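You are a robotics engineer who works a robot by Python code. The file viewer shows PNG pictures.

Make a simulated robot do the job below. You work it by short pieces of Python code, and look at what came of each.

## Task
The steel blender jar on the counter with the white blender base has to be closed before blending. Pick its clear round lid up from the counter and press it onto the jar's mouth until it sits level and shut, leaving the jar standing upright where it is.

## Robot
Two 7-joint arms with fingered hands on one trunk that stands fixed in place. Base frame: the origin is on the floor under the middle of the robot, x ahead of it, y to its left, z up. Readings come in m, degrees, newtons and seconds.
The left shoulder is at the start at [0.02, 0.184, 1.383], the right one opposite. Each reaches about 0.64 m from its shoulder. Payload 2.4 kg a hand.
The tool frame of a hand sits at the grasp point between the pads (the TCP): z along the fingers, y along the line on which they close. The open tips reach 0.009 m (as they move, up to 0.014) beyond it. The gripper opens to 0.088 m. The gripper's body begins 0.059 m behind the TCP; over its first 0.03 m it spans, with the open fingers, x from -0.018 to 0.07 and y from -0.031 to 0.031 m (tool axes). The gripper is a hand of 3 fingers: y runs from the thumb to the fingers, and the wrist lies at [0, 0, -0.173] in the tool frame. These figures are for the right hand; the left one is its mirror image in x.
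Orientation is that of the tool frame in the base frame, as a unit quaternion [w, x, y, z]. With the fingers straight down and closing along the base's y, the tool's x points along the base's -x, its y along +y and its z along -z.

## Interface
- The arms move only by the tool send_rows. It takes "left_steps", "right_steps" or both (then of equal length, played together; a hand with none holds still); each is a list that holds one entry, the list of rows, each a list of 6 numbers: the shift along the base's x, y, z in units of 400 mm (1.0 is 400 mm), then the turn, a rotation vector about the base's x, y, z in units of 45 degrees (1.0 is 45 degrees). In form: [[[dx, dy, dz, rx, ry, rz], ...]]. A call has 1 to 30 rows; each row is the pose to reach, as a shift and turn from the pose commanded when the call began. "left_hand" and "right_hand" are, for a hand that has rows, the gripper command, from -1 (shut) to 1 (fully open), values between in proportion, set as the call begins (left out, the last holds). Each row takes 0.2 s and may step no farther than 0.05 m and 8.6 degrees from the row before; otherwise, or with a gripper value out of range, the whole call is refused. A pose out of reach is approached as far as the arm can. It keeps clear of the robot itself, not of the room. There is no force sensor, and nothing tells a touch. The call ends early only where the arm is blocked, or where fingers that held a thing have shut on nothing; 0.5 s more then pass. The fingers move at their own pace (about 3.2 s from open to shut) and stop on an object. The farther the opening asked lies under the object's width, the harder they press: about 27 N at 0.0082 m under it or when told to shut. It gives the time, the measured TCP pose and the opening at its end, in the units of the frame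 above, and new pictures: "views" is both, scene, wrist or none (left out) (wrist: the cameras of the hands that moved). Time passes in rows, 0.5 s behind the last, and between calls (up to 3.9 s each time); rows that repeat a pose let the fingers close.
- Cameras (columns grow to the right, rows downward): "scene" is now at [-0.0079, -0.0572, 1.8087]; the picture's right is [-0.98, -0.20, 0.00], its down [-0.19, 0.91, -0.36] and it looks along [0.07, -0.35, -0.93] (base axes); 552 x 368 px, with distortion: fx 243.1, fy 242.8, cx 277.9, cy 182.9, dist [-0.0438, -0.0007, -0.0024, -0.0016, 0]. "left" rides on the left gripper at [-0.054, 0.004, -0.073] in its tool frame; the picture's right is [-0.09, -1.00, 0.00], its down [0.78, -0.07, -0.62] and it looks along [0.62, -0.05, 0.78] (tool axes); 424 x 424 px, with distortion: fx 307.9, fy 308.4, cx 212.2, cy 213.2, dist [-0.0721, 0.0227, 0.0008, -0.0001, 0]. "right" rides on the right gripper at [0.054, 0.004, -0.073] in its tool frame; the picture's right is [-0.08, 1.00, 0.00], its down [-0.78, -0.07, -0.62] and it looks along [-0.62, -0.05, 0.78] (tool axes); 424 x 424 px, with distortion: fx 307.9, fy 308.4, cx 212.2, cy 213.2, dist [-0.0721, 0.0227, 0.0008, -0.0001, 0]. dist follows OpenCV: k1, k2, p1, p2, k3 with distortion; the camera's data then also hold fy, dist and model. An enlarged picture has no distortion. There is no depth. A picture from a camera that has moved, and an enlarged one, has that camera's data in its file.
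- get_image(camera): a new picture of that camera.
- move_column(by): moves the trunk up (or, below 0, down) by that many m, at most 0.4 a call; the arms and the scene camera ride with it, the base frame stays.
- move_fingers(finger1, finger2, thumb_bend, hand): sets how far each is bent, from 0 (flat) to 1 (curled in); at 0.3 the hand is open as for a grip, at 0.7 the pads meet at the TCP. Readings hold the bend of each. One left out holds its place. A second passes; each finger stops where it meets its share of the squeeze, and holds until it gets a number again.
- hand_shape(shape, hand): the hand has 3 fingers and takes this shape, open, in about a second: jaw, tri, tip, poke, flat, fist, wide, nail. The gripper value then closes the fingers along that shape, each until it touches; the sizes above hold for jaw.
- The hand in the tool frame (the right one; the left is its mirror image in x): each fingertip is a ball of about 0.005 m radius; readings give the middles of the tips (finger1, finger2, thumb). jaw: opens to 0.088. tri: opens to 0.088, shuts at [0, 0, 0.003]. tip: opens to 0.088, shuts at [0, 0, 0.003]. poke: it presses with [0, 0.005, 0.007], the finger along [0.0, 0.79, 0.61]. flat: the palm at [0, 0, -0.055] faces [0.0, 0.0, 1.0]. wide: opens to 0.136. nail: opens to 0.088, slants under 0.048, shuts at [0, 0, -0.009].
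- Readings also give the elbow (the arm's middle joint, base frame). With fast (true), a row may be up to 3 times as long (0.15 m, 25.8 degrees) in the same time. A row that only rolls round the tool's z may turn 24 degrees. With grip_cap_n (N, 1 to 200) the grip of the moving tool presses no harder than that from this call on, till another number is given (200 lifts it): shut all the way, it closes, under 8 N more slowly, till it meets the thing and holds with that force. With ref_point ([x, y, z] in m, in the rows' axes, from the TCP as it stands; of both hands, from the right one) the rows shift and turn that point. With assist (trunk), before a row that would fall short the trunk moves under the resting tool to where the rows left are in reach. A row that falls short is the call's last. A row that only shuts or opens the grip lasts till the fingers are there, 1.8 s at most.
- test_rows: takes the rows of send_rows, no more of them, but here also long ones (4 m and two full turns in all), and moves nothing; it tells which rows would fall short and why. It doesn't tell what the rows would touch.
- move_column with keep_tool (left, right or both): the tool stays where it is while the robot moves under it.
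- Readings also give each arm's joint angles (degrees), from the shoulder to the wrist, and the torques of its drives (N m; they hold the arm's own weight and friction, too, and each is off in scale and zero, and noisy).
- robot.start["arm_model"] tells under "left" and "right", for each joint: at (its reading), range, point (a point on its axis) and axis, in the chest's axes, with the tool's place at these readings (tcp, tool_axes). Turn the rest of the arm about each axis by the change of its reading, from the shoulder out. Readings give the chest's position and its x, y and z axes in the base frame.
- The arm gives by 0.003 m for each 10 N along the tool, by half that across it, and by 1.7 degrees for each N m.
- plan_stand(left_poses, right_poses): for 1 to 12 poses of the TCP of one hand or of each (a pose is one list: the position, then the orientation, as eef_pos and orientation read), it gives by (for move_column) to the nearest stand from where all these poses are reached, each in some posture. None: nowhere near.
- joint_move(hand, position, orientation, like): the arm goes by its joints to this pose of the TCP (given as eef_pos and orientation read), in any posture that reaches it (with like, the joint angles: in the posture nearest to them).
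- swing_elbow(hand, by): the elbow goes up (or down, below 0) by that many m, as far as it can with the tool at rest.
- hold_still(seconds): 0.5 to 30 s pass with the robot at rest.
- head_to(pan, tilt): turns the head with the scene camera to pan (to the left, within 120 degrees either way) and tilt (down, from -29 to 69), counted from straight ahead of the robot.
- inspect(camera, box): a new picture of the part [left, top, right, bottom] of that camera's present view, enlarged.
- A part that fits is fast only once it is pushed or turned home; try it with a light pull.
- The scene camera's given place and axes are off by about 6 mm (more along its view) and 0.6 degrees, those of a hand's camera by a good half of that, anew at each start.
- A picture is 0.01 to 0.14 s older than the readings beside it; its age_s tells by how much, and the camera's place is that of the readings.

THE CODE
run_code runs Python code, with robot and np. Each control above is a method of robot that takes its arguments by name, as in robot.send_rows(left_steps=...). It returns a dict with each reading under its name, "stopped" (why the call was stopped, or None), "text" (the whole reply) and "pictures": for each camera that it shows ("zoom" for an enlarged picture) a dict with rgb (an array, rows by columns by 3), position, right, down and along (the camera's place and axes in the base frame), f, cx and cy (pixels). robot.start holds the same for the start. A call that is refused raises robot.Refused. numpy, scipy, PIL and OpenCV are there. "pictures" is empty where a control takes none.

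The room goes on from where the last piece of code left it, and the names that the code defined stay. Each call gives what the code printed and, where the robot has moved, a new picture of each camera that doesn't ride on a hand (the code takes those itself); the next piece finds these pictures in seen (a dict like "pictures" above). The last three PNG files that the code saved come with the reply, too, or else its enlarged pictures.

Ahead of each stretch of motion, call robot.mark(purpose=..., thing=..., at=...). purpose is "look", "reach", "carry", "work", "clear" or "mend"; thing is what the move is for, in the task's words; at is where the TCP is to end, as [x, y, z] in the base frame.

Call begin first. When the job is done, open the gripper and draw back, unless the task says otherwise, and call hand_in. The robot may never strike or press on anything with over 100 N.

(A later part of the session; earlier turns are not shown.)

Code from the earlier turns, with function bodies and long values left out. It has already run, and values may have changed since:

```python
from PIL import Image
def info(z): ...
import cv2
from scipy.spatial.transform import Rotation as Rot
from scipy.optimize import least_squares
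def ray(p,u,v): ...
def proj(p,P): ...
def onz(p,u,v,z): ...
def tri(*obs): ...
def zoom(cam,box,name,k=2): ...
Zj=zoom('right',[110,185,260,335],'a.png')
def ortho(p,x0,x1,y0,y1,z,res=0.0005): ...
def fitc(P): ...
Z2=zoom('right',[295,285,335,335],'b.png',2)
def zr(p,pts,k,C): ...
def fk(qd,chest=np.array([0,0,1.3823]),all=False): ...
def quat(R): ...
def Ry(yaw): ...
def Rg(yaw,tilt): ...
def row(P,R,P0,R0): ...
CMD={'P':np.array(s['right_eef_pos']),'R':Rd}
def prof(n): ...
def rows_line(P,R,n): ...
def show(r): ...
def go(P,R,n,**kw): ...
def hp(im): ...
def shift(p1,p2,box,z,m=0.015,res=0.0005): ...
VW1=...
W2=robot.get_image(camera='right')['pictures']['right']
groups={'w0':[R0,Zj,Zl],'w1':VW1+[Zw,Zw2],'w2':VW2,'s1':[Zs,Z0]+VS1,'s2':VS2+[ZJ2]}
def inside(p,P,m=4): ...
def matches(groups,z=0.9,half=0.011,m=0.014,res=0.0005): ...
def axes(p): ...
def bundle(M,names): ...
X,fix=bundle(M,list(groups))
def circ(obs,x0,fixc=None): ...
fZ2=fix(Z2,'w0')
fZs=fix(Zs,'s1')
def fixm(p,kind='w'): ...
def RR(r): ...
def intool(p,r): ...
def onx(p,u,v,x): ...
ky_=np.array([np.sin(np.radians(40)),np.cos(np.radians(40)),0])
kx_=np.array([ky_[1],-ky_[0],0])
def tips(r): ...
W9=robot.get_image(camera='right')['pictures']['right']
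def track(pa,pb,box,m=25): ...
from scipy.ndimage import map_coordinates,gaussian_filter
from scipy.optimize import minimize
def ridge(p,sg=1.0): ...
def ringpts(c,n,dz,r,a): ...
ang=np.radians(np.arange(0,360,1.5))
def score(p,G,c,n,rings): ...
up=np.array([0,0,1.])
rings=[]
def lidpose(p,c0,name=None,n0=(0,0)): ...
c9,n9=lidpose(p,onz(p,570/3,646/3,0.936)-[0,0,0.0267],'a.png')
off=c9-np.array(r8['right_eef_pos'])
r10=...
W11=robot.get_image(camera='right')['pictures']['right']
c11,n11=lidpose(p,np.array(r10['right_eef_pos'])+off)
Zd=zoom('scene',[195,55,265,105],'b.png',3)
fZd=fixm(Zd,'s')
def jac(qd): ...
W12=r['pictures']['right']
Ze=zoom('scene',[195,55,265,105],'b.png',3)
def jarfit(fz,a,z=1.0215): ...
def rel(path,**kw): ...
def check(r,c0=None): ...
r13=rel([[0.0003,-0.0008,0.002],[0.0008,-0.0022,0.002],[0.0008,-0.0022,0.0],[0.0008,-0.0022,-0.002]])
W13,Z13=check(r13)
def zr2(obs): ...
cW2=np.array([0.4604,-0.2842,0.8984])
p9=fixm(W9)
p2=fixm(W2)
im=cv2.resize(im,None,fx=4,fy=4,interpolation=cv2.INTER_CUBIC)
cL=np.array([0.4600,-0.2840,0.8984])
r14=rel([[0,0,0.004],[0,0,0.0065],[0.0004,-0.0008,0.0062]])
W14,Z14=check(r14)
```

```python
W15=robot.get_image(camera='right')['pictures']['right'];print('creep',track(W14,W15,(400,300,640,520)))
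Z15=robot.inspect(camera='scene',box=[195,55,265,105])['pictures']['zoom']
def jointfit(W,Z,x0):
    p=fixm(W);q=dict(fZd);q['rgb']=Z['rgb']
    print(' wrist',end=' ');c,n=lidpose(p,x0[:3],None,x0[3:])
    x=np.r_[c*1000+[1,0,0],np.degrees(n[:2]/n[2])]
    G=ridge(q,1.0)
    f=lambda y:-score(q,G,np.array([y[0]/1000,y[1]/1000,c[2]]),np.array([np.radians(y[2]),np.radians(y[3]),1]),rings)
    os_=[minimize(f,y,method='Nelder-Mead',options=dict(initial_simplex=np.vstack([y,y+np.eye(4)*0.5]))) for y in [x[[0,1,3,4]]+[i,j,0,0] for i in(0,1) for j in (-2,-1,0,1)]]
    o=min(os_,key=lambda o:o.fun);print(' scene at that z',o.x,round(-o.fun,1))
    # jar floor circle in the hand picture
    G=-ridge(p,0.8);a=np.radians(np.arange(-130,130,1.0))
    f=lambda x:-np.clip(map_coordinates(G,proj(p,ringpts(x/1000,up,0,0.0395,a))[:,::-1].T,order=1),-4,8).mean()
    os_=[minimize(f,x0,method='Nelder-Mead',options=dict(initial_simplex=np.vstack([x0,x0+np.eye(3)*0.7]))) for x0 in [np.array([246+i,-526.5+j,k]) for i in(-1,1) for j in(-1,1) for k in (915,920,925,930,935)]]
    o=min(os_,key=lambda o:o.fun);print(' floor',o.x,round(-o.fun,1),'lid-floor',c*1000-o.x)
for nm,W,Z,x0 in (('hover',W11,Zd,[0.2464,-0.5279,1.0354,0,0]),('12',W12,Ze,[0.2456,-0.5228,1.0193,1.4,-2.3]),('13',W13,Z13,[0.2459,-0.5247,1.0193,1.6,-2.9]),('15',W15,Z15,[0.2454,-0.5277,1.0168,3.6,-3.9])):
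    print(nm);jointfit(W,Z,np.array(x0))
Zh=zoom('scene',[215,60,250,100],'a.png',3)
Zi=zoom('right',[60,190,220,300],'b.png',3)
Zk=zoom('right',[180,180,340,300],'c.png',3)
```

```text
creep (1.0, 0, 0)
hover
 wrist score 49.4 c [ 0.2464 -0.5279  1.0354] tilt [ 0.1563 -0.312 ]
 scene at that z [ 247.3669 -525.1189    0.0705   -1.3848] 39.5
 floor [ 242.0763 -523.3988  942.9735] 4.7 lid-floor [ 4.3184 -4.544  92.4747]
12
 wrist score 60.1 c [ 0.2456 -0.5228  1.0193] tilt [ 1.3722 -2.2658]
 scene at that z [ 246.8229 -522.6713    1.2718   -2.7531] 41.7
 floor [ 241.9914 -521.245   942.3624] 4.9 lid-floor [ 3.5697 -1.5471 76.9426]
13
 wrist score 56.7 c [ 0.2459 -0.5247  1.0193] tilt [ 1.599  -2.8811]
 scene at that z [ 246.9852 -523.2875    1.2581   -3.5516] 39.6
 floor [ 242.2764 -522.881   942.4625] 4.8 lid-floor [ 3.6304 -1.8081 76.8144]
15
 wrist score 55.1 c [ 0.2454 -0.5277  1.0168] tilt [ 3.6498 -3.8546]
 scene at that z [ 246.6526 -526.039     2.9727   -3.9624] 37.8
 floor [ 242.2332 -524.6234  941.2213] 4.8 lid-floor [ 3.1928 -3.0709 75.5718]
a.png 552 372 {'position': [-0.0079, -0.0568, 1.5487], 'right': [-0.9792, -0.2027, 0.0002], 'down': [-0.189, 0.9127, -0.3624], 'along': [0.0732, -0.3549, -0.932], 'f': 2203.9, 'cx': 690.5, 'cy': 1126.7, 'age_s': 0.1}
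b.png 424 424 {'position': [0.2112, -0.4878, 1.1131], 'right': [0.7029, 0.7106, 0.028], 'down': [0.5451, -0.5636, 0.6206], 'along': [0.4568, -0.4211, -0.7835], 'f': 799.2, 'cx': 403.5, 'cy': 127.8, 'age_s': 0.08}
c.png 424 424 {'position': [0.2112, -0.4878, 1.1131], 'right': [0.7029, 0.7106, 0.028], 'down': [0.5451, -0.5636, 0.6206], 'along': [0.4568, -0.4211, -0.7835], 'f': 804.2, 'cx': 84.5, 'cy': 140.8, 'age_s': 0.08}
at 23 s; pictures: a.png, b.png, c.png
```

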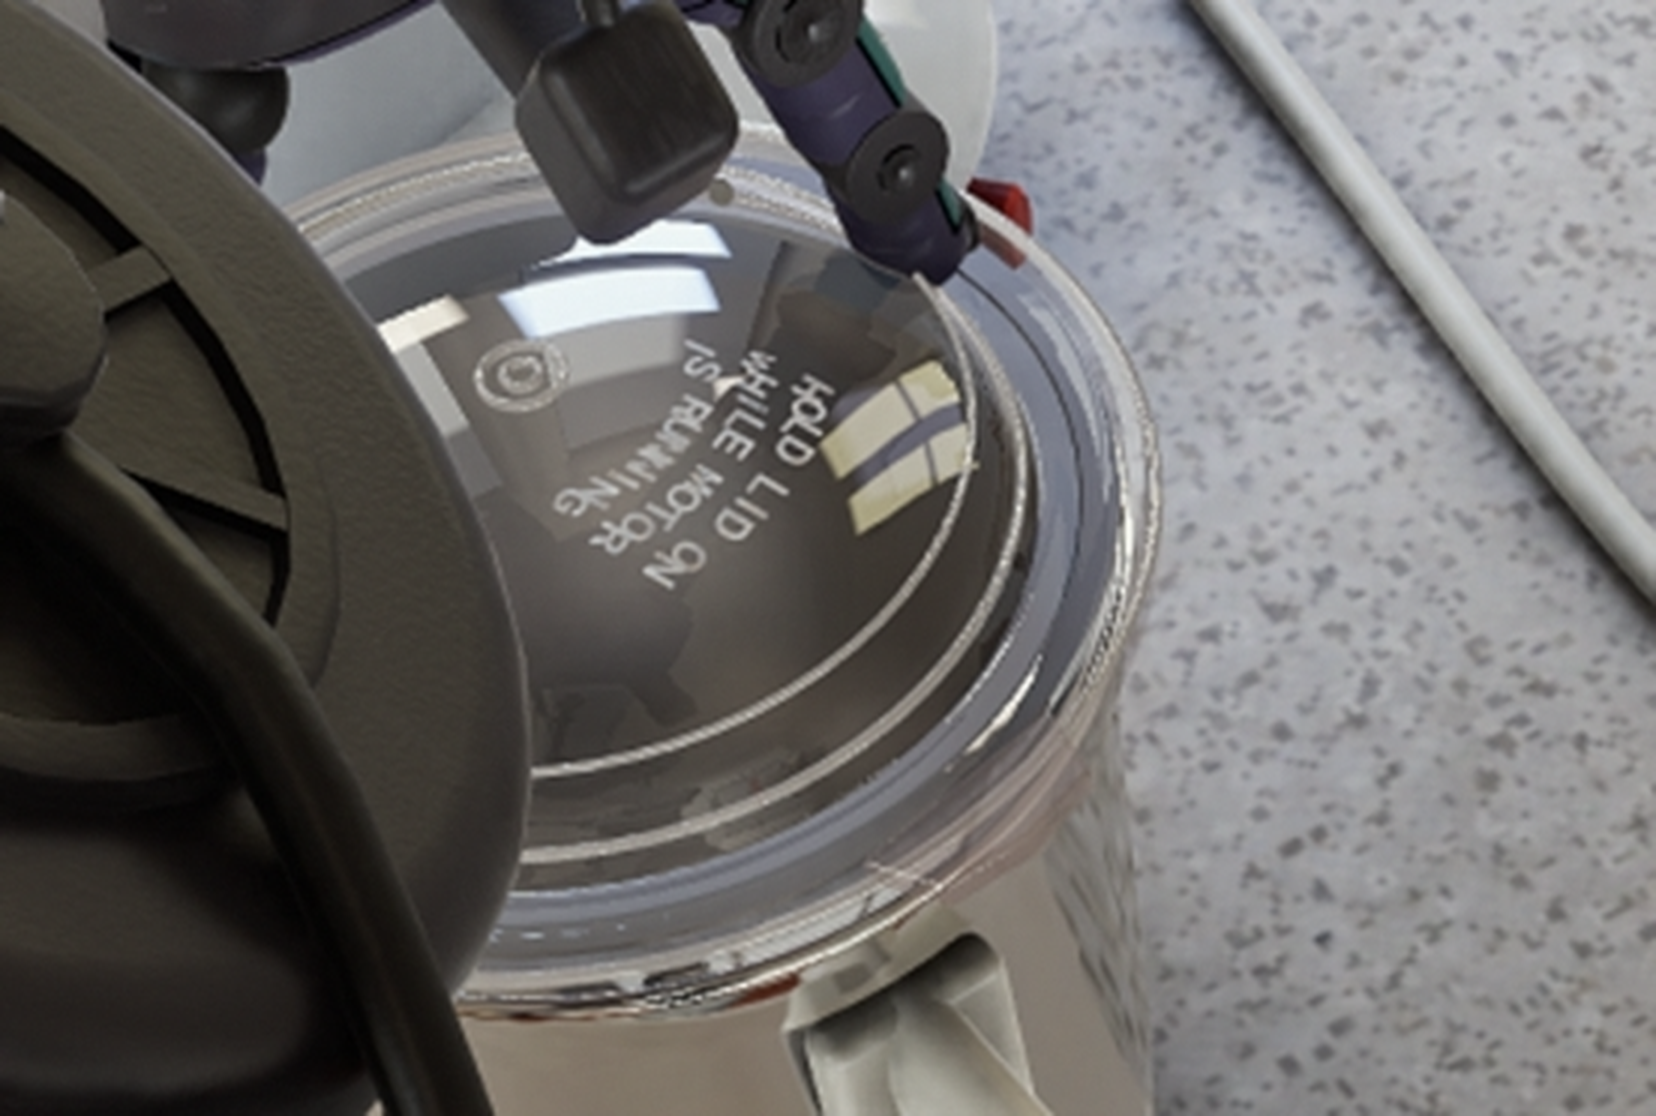

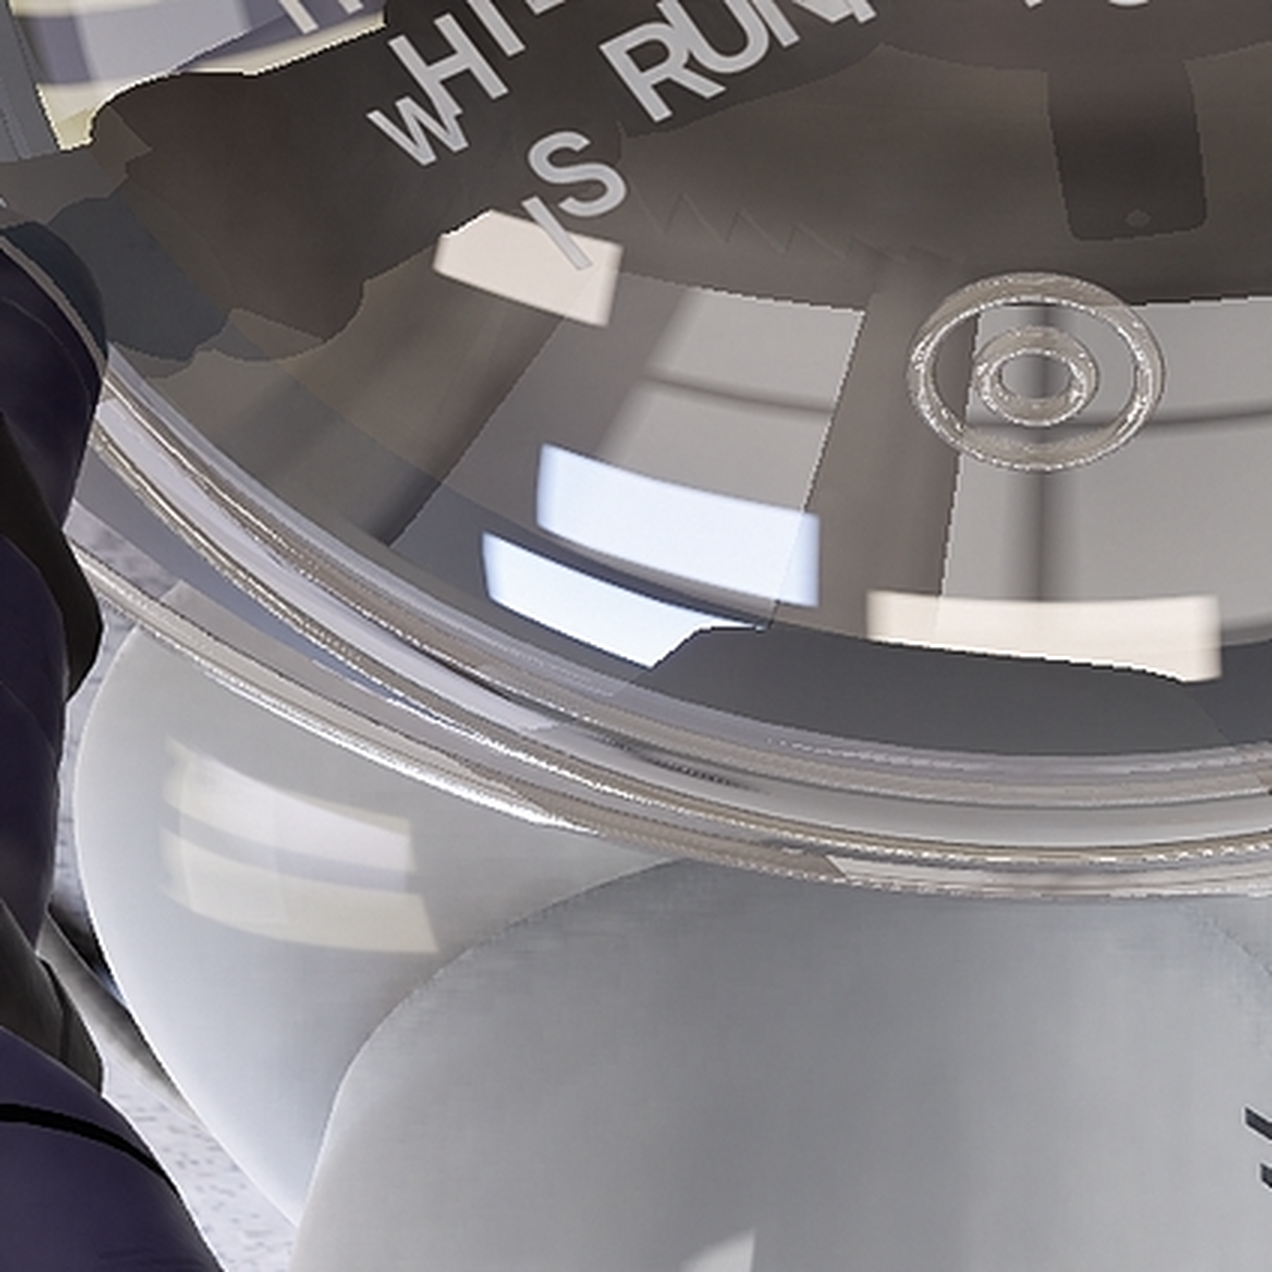

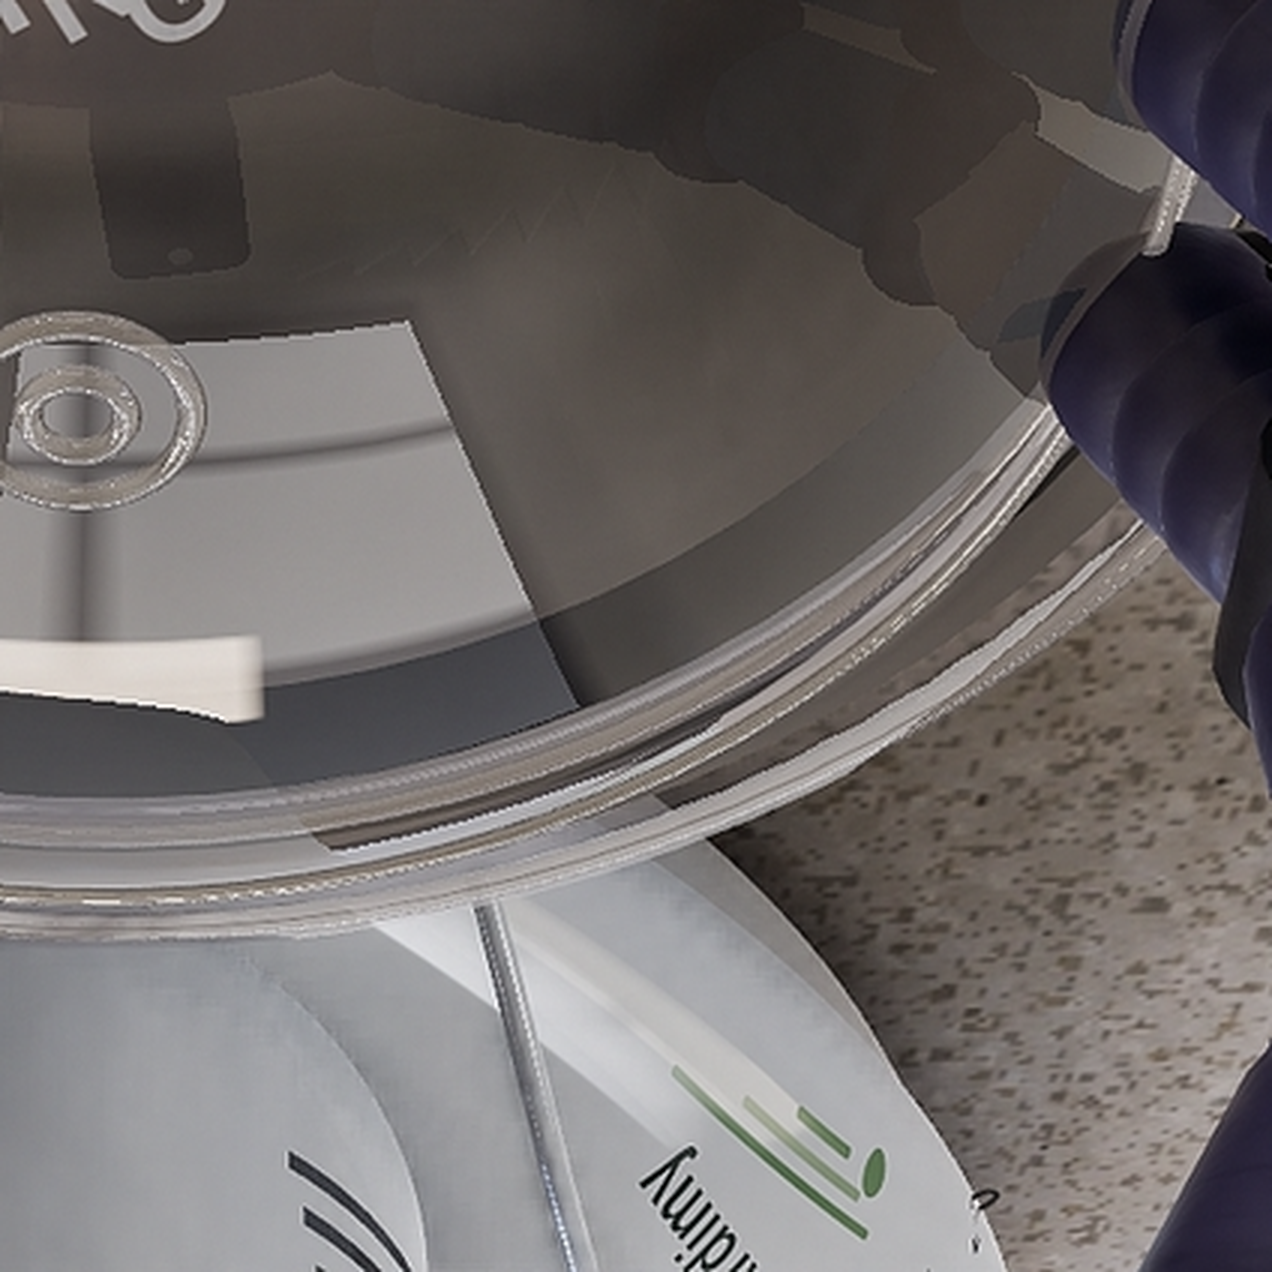

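```python
ax=np.array([-0.75,-0.66,0]);ax/=np.linalg.norm(ax)
RG3=Rot.from_rotvec(ax*np.radians(4.5))*CMD['R']
T=CMD['P']+np.array([-0.0005,0.0003,-0.0055])
robot.mark(purpose='work',thing='clear round lid',at=[float(x) for x in T])
r16=go(T,RG3,5)
def force(r): return -np.linalg.lstsq(jac(r['right_joint angles']),np.array(r['right_joint torques'])-np.array(r10['right_joint torques']),rcond=None)[0]
def look(x0):
    W=robot.get_image(camera='right')['pictures']['right'];Z=robot.inspect(camera='scene',box=[195,55,265,105])['pictures']['zoom']
    jointfit(W,Z,np.array(x0));print('background shift',track(Zd,Z,(1250,60,1600,200)),'handle',track(Zd,Z,(850,940,1100,1080)))
    Image.fromarray(W['rgb']).resize((1272,1272),Image.LANCZOS).save('a.png');Image.fromarray(Z['rgb']).resize((1656,1116),Image.LANCZOS).save('b.png');return W,Z
print('cmd',CMD['P'],'force',force(r16))
W16,Z16=look([0.2455,-0.527,1.014,1,-1])
```

```text
stopped None
clock 24.6
right_eef_pos [0.2497, -0.5236, 1.0384]
right_orientation [0.041, 0.34, 0.939, -0.007]
right_opening 0.0718
right_bend [0.39, 0.4, 0.34]
right_fingertips [[0.0076, 0.0384, 0.0036], [-0.0083, 0.0384, 0.0042], [0.0002, -0.051, 0.0007]]
right_joint angles [124.3, 22.1, -77.3, 70.9, -125.1, 76.0, 43.6]
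right_joint torques [2.12, -1.25, 0.28, 0.38, -0.22, 0.21, 0.06]
right_elbow [0.197, -0.2988, 1.2377]
chest position [-0.0002, -0.0001, 1.1235]
cmd [ 0.2498 -0.5219  1.0341] force [-0.5781  0.0238 11.8765]
 wrist score 43.8 c [ 0.2442 -0.5255  1.017 ] tilt [ 4.6243 -3.8785]
 scene at that z [ 245.477  -526.7211    3.788    -3.6898] 41.7
 floor [ 240.6643 -521.9274  941.5745] 4.6 lid-floor [ 3.526  -3.585  75.4318]
background shift (0.98, 0, 0) handle (0.85, 10, -8)
at 25 s; pictures: scene, a.png, b.png
```

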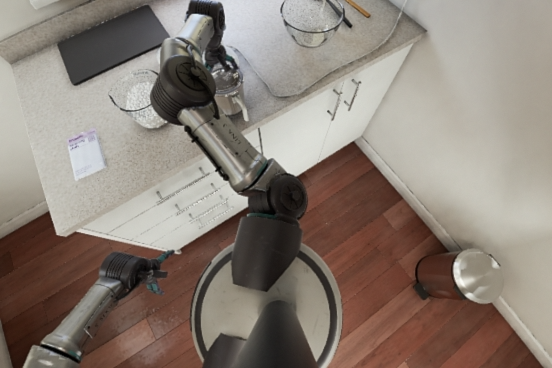

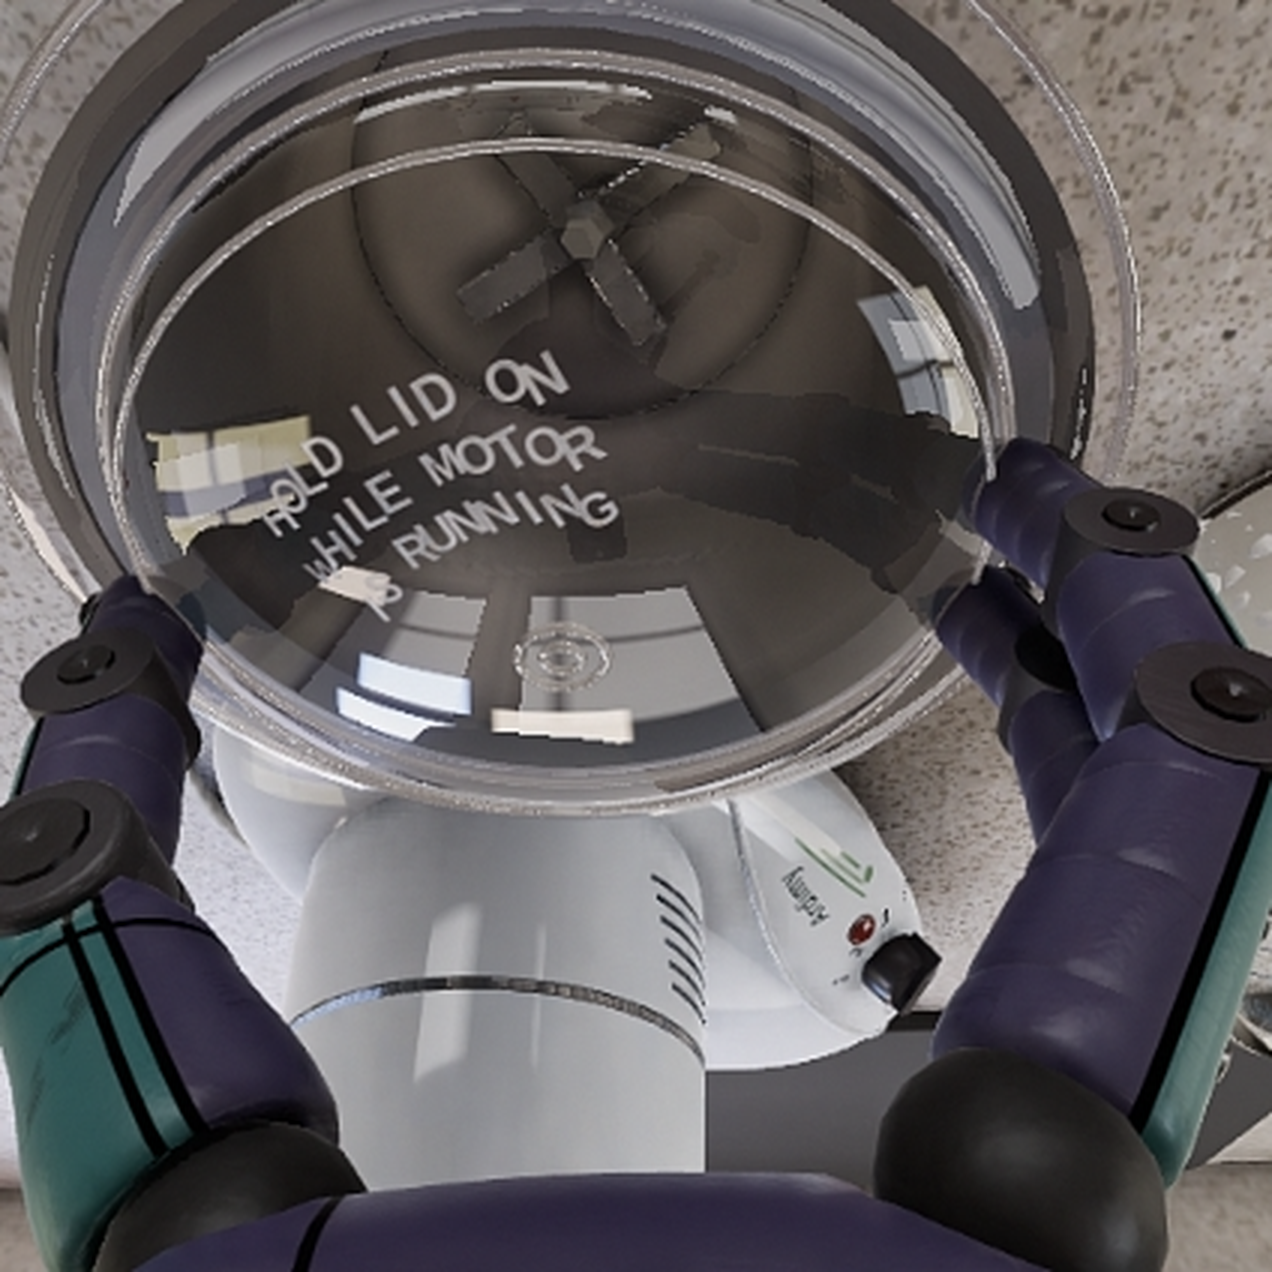

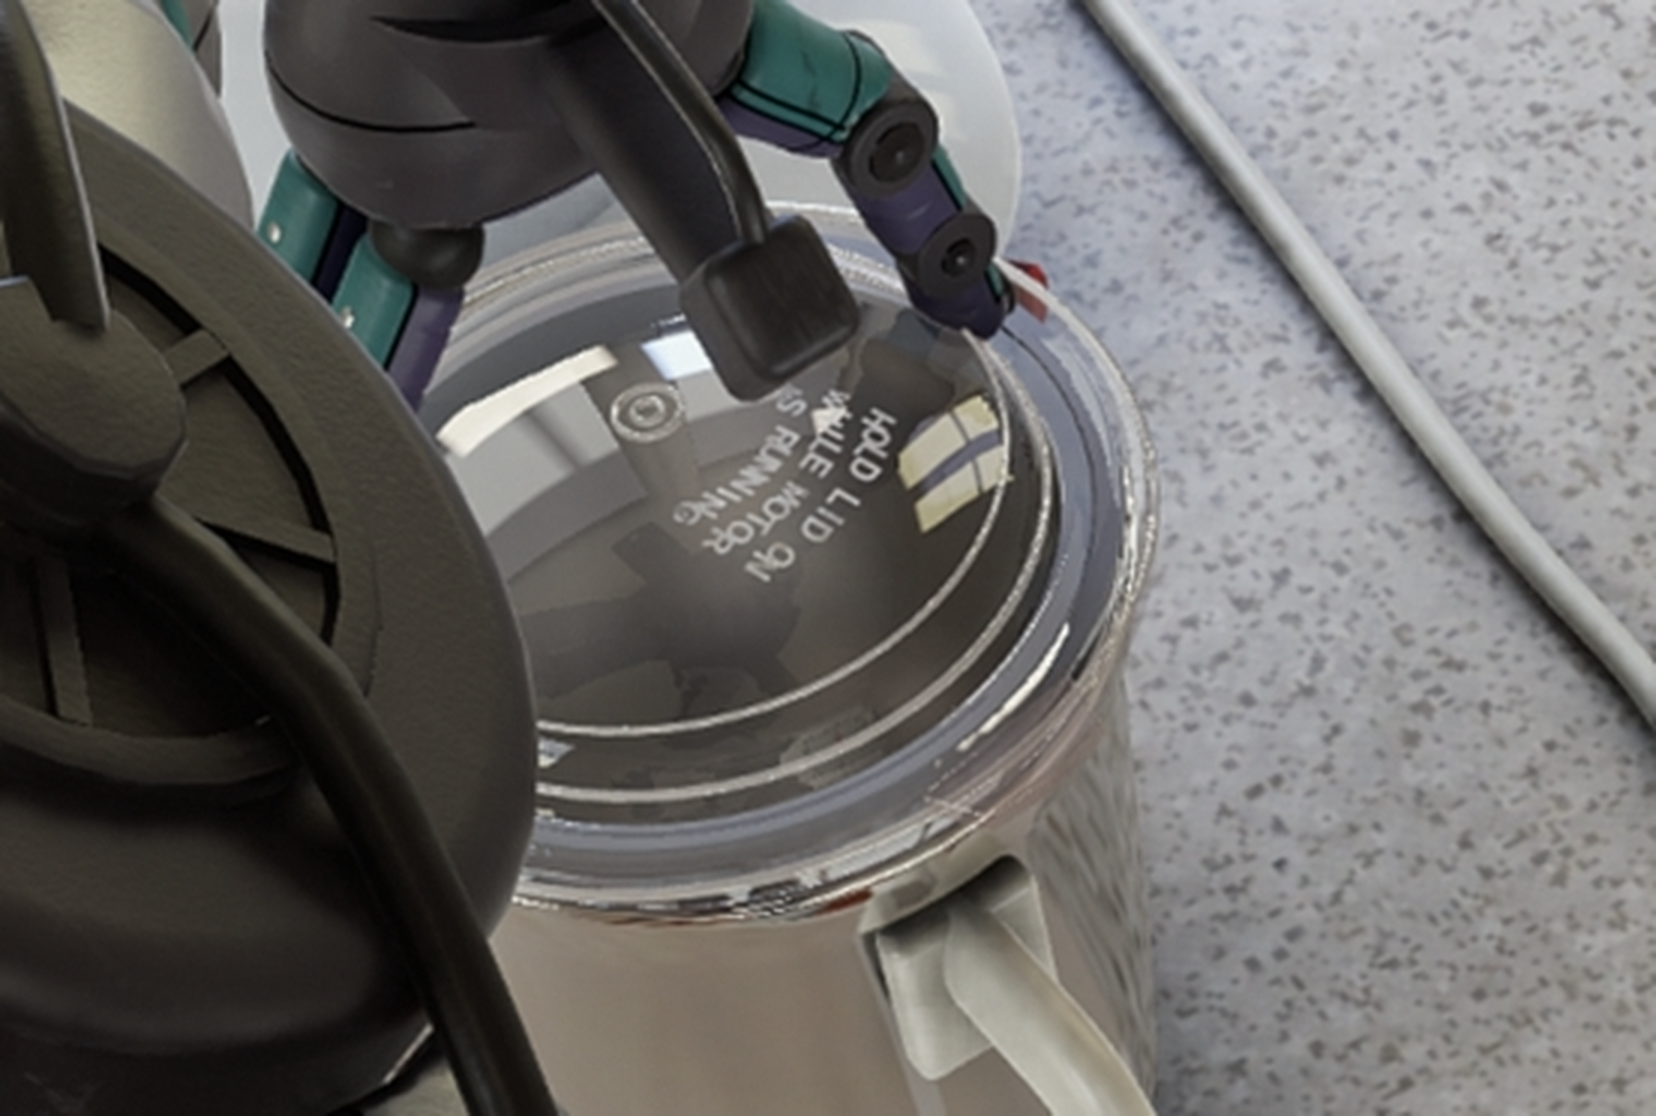

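```python
Za=zoom('right',[0,60,150,210],'a.png',3)
Zb=zoom('right',[270,40,420,190],'b.png',3)
Zc=zoom('scene',[210,68,250,98],'c.png',3)
```

```text
a.png 424 424 {'position': [0.2063, -0.4801, 1.1068], 'right': [0.7015, 0.7123, 0.0227], 'down': [0.5089, -0.5231, 0.6836], 'along': [0.4988, -0.468, -0.7295], 'f': 818.9, 'cx': 589.9, 'cy': 429.1, 'age_s': 0.073}
b.png 424 424 {'position': [0.2063, -0.4801, 1.1068], 'right': [0.7015, 0.7123, 0.0227], 'down': [0.5089, -0.5231, 0.6836], 'along': [0.4988, -0.468, -0.7295], 'f': 816.7, 'cx': -153.9, 'cy': 483.3, 'age_s': 0.073}
c.png 552 372 {'position': [-0.0082, -0.0562, 1.5488], 'right': [-0.9792, -0.2027, 0.0001], 'down': [-0.1889, 0.9125, -0.3628], 'along': [0.0734, -0.3553, -0.9319], 'f': 2936.4, 'cx': 858.6, 'cy': 1401.7, 'age_s': 0.093}
at 25 s; pictures: a.png, b.png, c.png
```

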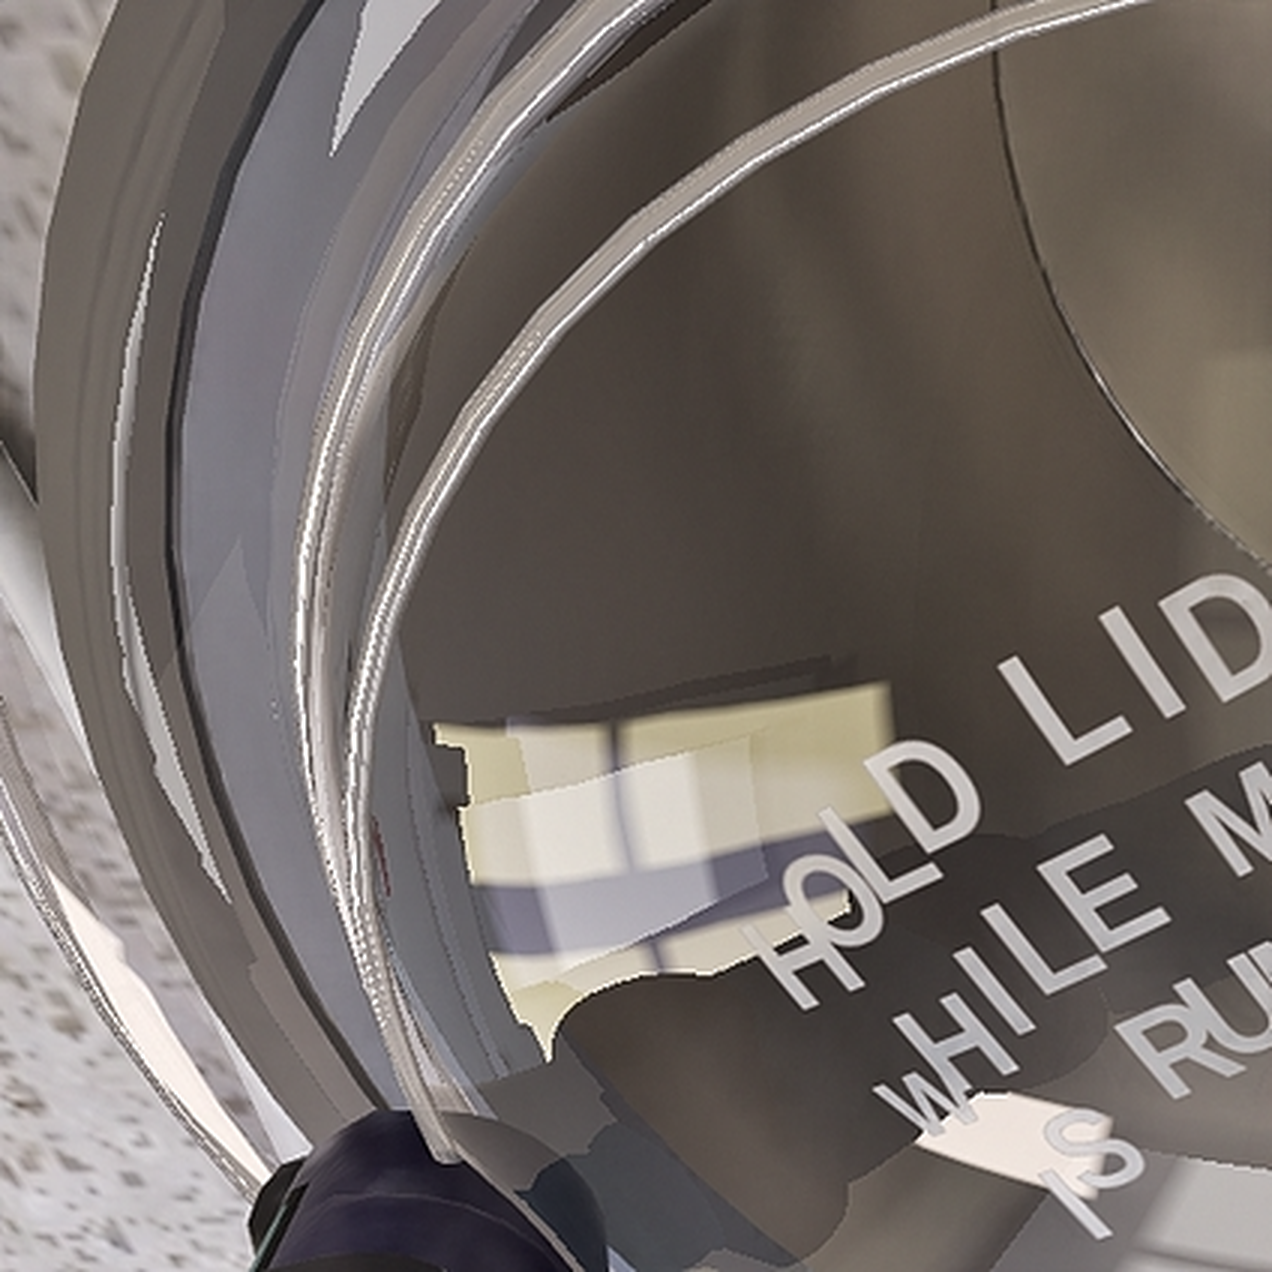

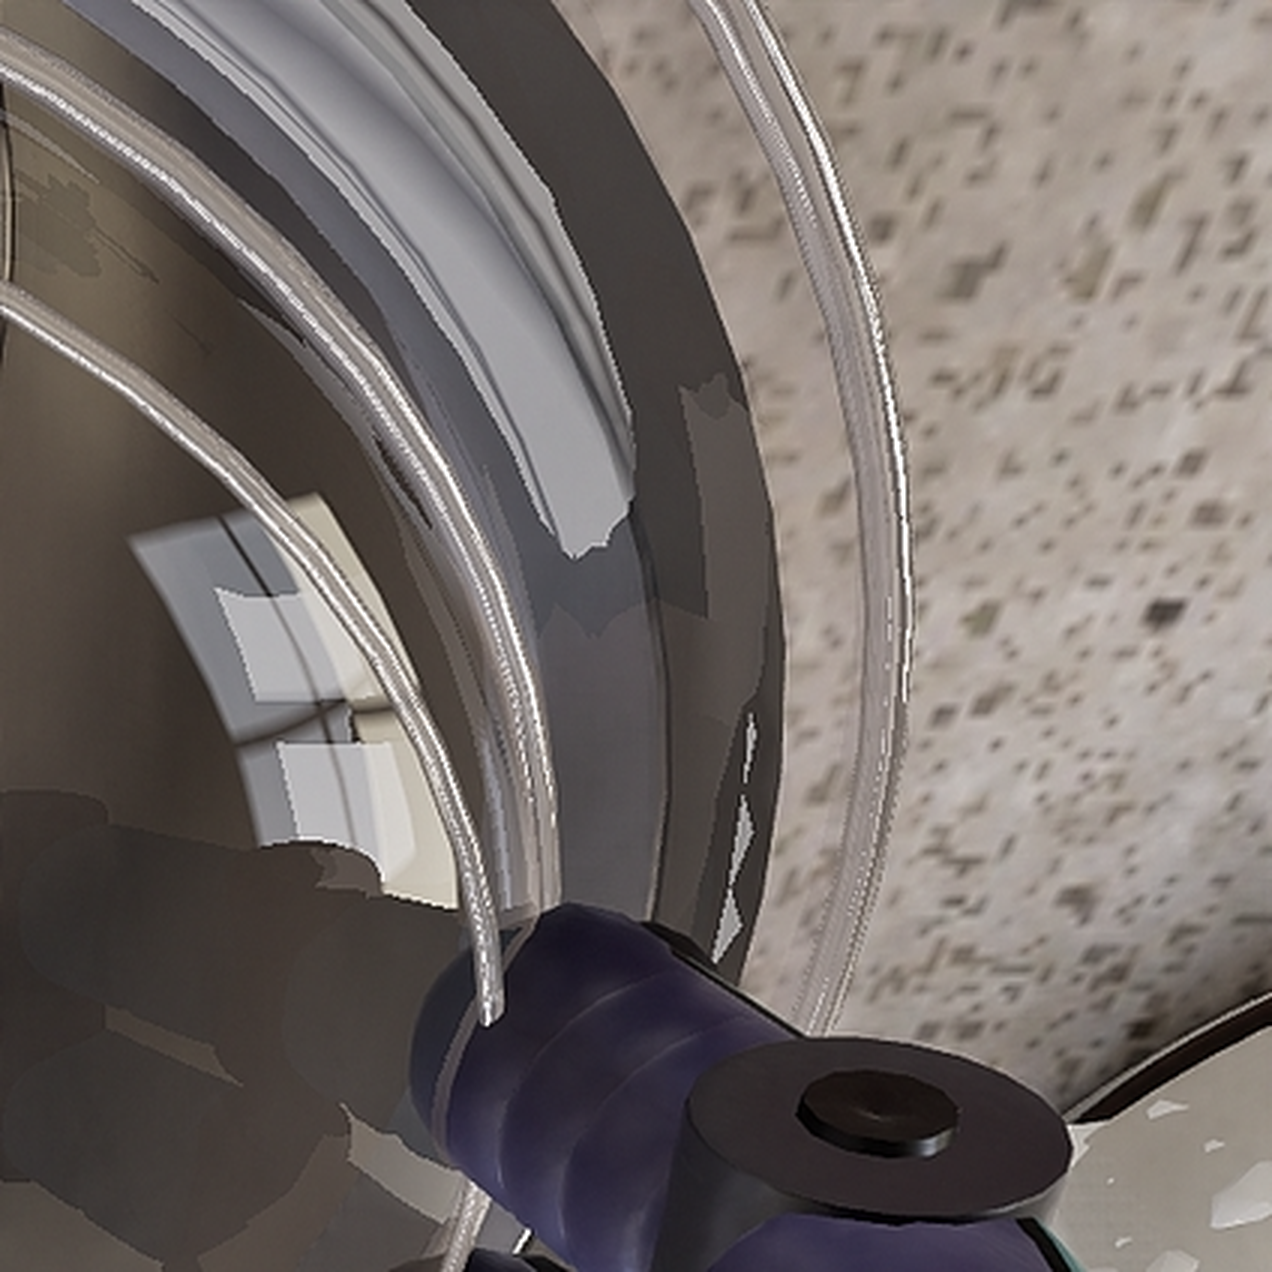

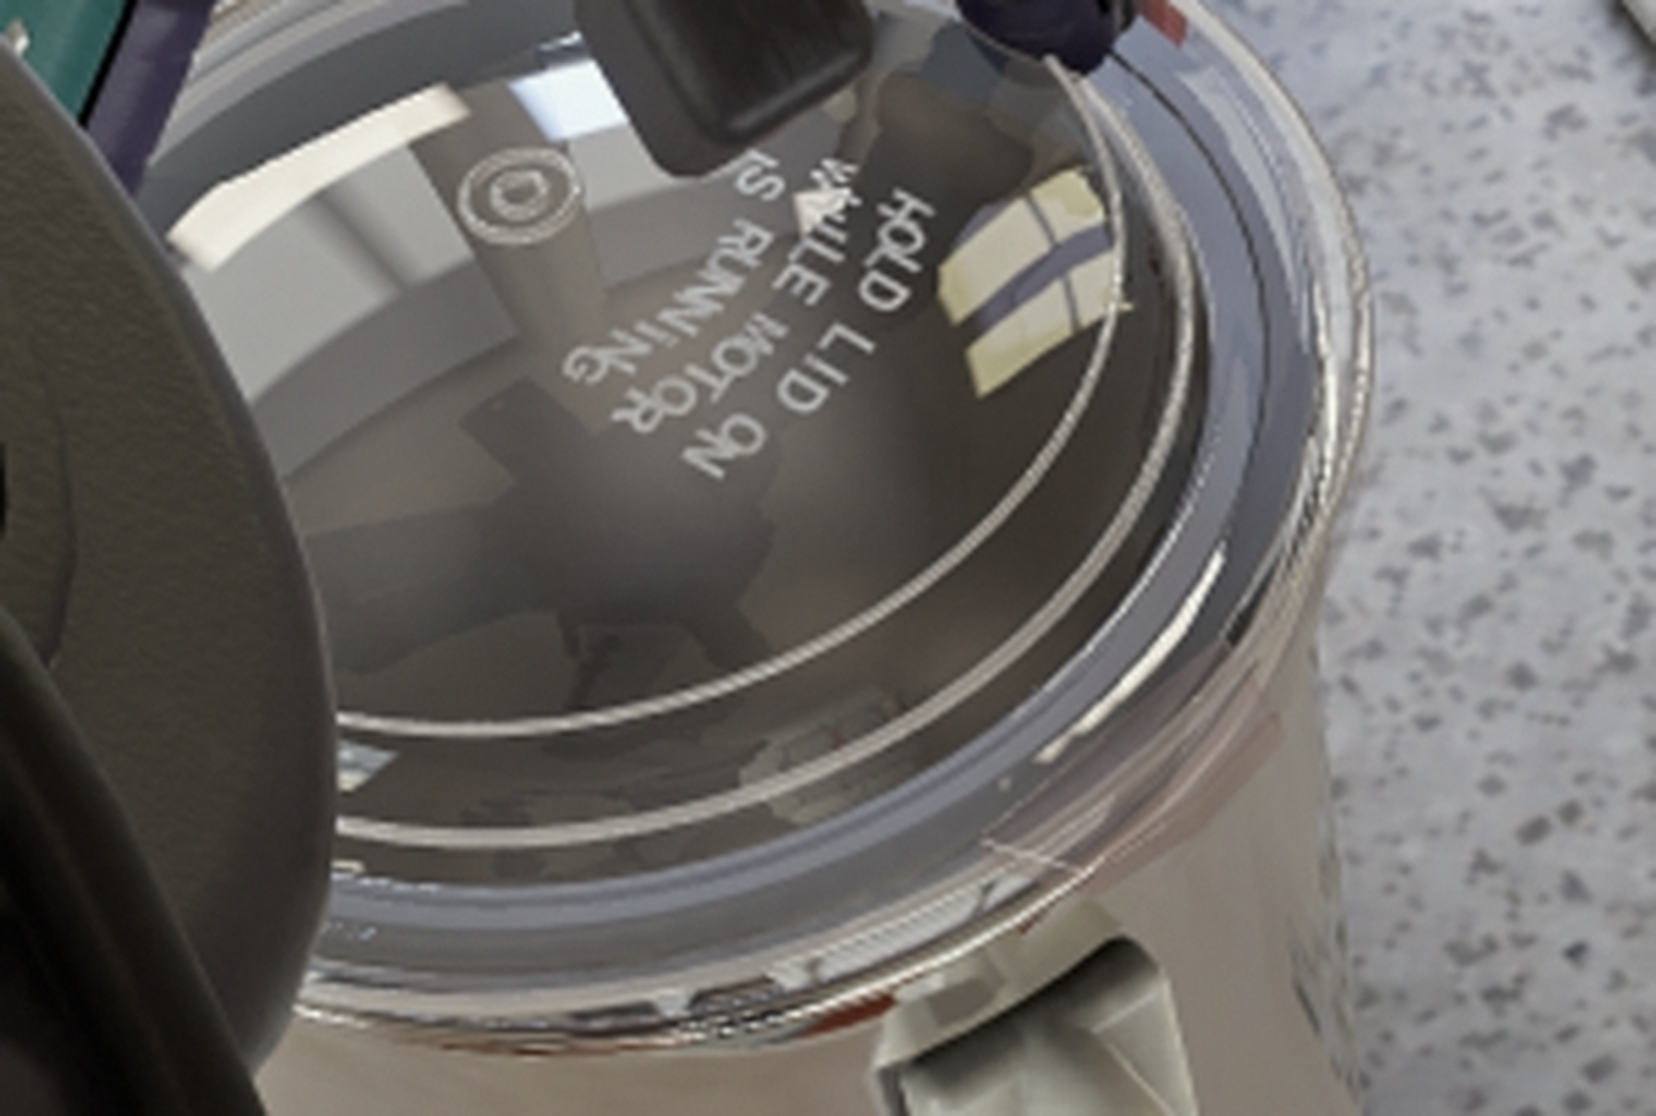

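```python
VW16=[robot.inspect(camera='right',box=b)['pictures']['zoom'] for b in ([324,0,424,100],[334,80,424,170],[0,0,70,70],[270,230,360,340],[50,250,120,380])]
refs=[fix(p,'s2') for p in groups['s2']]+[fix(p,'s1') for p in groups['s1']]+[fix(Zj,'w0')]+[fix(p,'w1') for p in VW1[:1]]
def pnp(views,z=0.8984,half=0.008,m=0.006,res=0.0005):
    obs=[];k=int(round(m/res));H=half+m
    for p in views:
      for x in np.arange(0.05,0.55,0.01):
        for y in np.arange(-0.85,-0.33,0.01):
            cs=np.array([[x+a*half,y+b*half,z] for a in(-1,1) for b in(-1,1)])
            if not inside(p,cs,1): continue
            a=hp(ortho(p,x-H,x+H-1e-6,y-H+1e-6,y+H,z,res))[k:-k,k:-k]
            for q in refs:
                if not inside(q,cs): continue
                c=cv2.matchTemplate(hp(ortho(q,x-H,x+H-1e-6,y-H+1e-6,y+H,z,res)),a,cv2.TM_CCOEFF_NORMED);_,mx,_,l=cv2.minMaxLoc(c)
                if mx<0.8 or min(l)<1 or l[0]>=c.shape[1]-1 or l[1]>=c.shape[0]-1: continue
                c2=c.copy();c2[max(0,l[1]-5):l[1]+6,max(0,l[0]-5):l[0]+6]=0
                if c2.max()>0.5: continue
                sx=0.5*(c[l[1],l[0]-1]-c[l[1],l[0]+1])/(c[l[1],l[0]-1]-2*mx+c[l[1],l[0]+1]);sy=0.5*(c[l[1]-1,l[0]]-c[l[1]+1,l[0]])/(c[l[1]-1,l[0]]-2*mx+c[l[1]+1,l[0]])
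                obs.append([x,y,x+(l[0]+sx-k)*res,y-(l[1]+sy-k)*res])
    obs=np.array(obs);O=views[0]['position'];D=np.c_[obs[:,:2],np.full(len(obs),z)]-O
    def res_(x):
        o=O+x[:3];d=Rot.from_rotvec(x[3:]).apply(D);return np.r_[((o+d*((z-o[2])/d[:,2])[:,None])[:,:2]-obs[:,2:]).ravel()/0.0004,x[:3]/0.003,x[3:]/0.01]
    o=least_squares(res_,np.zeros(6),x_scale=0.001,loss='soft_l1');sd=np.sqrt(np.diag(np.linalg.inv(o.jac.T@o.jac)))
    print(len(obs),obs.min(0),obs.max(0),'d mm',o.x[:3]*1000,'deg',np.degrees(o.x[3:]),'sd',sd[:3]*1000,'rms',np.median(np.abs(o.fun))*0.4)
    def ap(p):
        q=dict(p);q['position']=p['position']+o.x[:3]
        for kk in('right','down','along'): q[kk]=Rot.from_rotvec(o.x[3:]).apply(p[kk])
        return q
    return ap
ap=pnp([fixm(p) for p in VW16]);p16=ap(fixm(W16))
c16,n16=lidpose(p16,[0.2445,-0.526,1.017],'a.png',(4.5,-3.8))
for z in (0.9328,0.935): print('nut',onz(p16,585/3-.33,237/3-.33,z),onz(fZs,866/3-.33,632/3-.33,z))
ap11=pnp([fixm(W11)]);p11=ap11(fixm(W11));lidpose(p11,c11)
print('nut',tri((p11,594/3-.33,250/3-.33),(fZs,866/3-.33,632/3-.33)))
G=ridge(p11,0.8);a=np.radians(np.arange(-105,105,1.0))
for z in (1.020,1.022):
    f=lambda x:-np.clip(map_coordinates(G,proj(p11,ringpts(np.array([x[0]/1000,x[1]/1000,z]),up,0,x[2]/1000,a))[:,::-1].T,order=1),-20,20).mean()
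    o=min([minimize(f,x0,method='Nelder-Mead',options=dict(initial_simplex=np.vstack([x0,x0+np.eye(3)*0.7]))) for x0 in [np.array([246.5+i,-525.4+j,55.8]) for i in(-1.5,0,1.5) for j in(-1.5,0,1.5)]],key=lambda o:o.fun);print(z,o.x,o.fun)
```

```text
85 [ 0.31   -0.58    0.3108 -0.5807] [ 0.48   -0.43    0.4813 -0.4303] d mm [ 0.6014 -0.6498 -0.0857] deg [ 0.0004 -0.0733  0.0238] sd [0.7456 0.6958 1.5014] rms 0.060412148163241364
score 43.8 c [ 0.2449 -0.5261  1.017 ] tilt [ 4.5488 -3.8843]
nut [ 0.2462 -0.5272  0.9328] [ 0.2464 -0.5267  0.9328]
nut [ 0.2458 -0.5266  0.935 ] [ 0.2458 -0.5255  0.935 ]
98 [ 0.31   -0.58    0.3106 -0.5776] [ 0.48   -0.41    0.4806 -0.408 ] d mm [ 0.7751  1.297  -0.2426] deg [ 0.0998 -0.02    0.1248] sd [0.955  0.7591 1.3896] rms 0.0615758084704654
score 49.4 c [ 0.2473 -0.5264  1.0351] tilt [ 0.1161 -0.382 ]
nut (array([ 0.2459, -0.5243,  0.9369]), [np.float64(0.0006880838200684724), np.float64(0.0006880838200684556)])
1.02 [ 247.1419 -528.0017   54.842 ] -10.320989156095138
1.022 [ 245.8298 -525.1778   55.5721] -10.192790943859297
at 25 s; pictures: a.png
```

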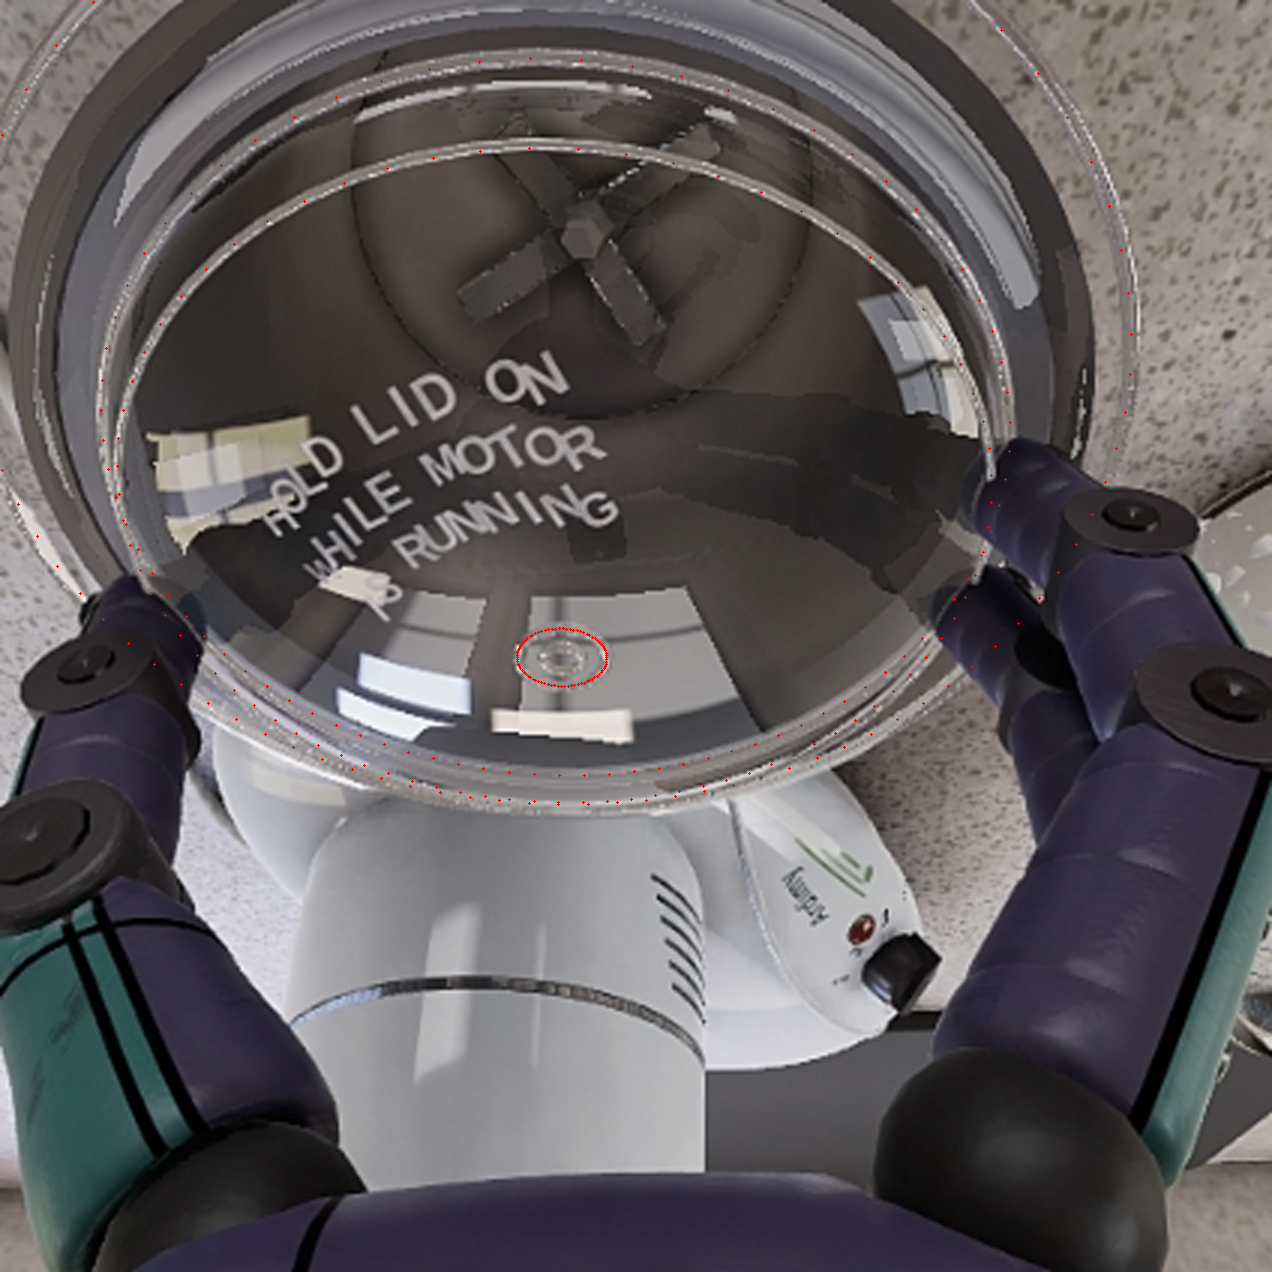

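```python
d=0.0025*kx_+0.001*ky_
robot.mark(purpose='work',thing='clear round lid',at=[float(x) for x in CMD['P']+d+[0,0,0.003]])
r17=rel([0.001*ky_+[0,0,0.0025],d*0.5+0.0005*ky_+[0,0,0.004],d+[0,0,0.0035],d+[0,0,0.003]])
W17,Z17=look([0.247,-0.527,1.015,2.5,-2])
```

```text
stopped None
clock 25.9
right_eef_pos [0.2511, -0.5228, 1.039]
right_orientation [0.041, 0.34, 0.94, -0.008]
right_opening 0.0701
right_bend [0.42, 0.43, 0.35]
right_fingertips [[0.0083, 0.0368, 0.0034], [-0.0085, 0.0344, 0.0044], [-0.0008, -0.0493, 0.0012]]
right_joint angles [123.9, 22.2, -77.3, 70.0, -125.1, 76.4, 44.3]
right_joint torques [3.84, -2.85, -0.83, -0.71, 0.3, -0.04, 0.04]
right_elbow [0.2015, -0.2961, 1.235]
chest position [-0.0005, -0.0003, 1.1235]
cmd [ 0.2523 -0.5227  1.0371]
force on hand [-1.6897  0.5261  4.9795]
 wrist score 51.6 c [ 0.2462 -0.5286  1.014 ] tilt [ 0.3856 -0.052 ]
 scene at that z [ 246.3439 -526.8014    0.5074   -1.1836] 49.3
 floor [ 243.6046 -524.4677  938.2213] 3.9 lid-floor [ 2.5749 -4.1513 75.8034]
background shift (0.96, -2, -1) handle (0.84, 7, -9)
at 26 s; pictures: scene, a.png, b.png
```

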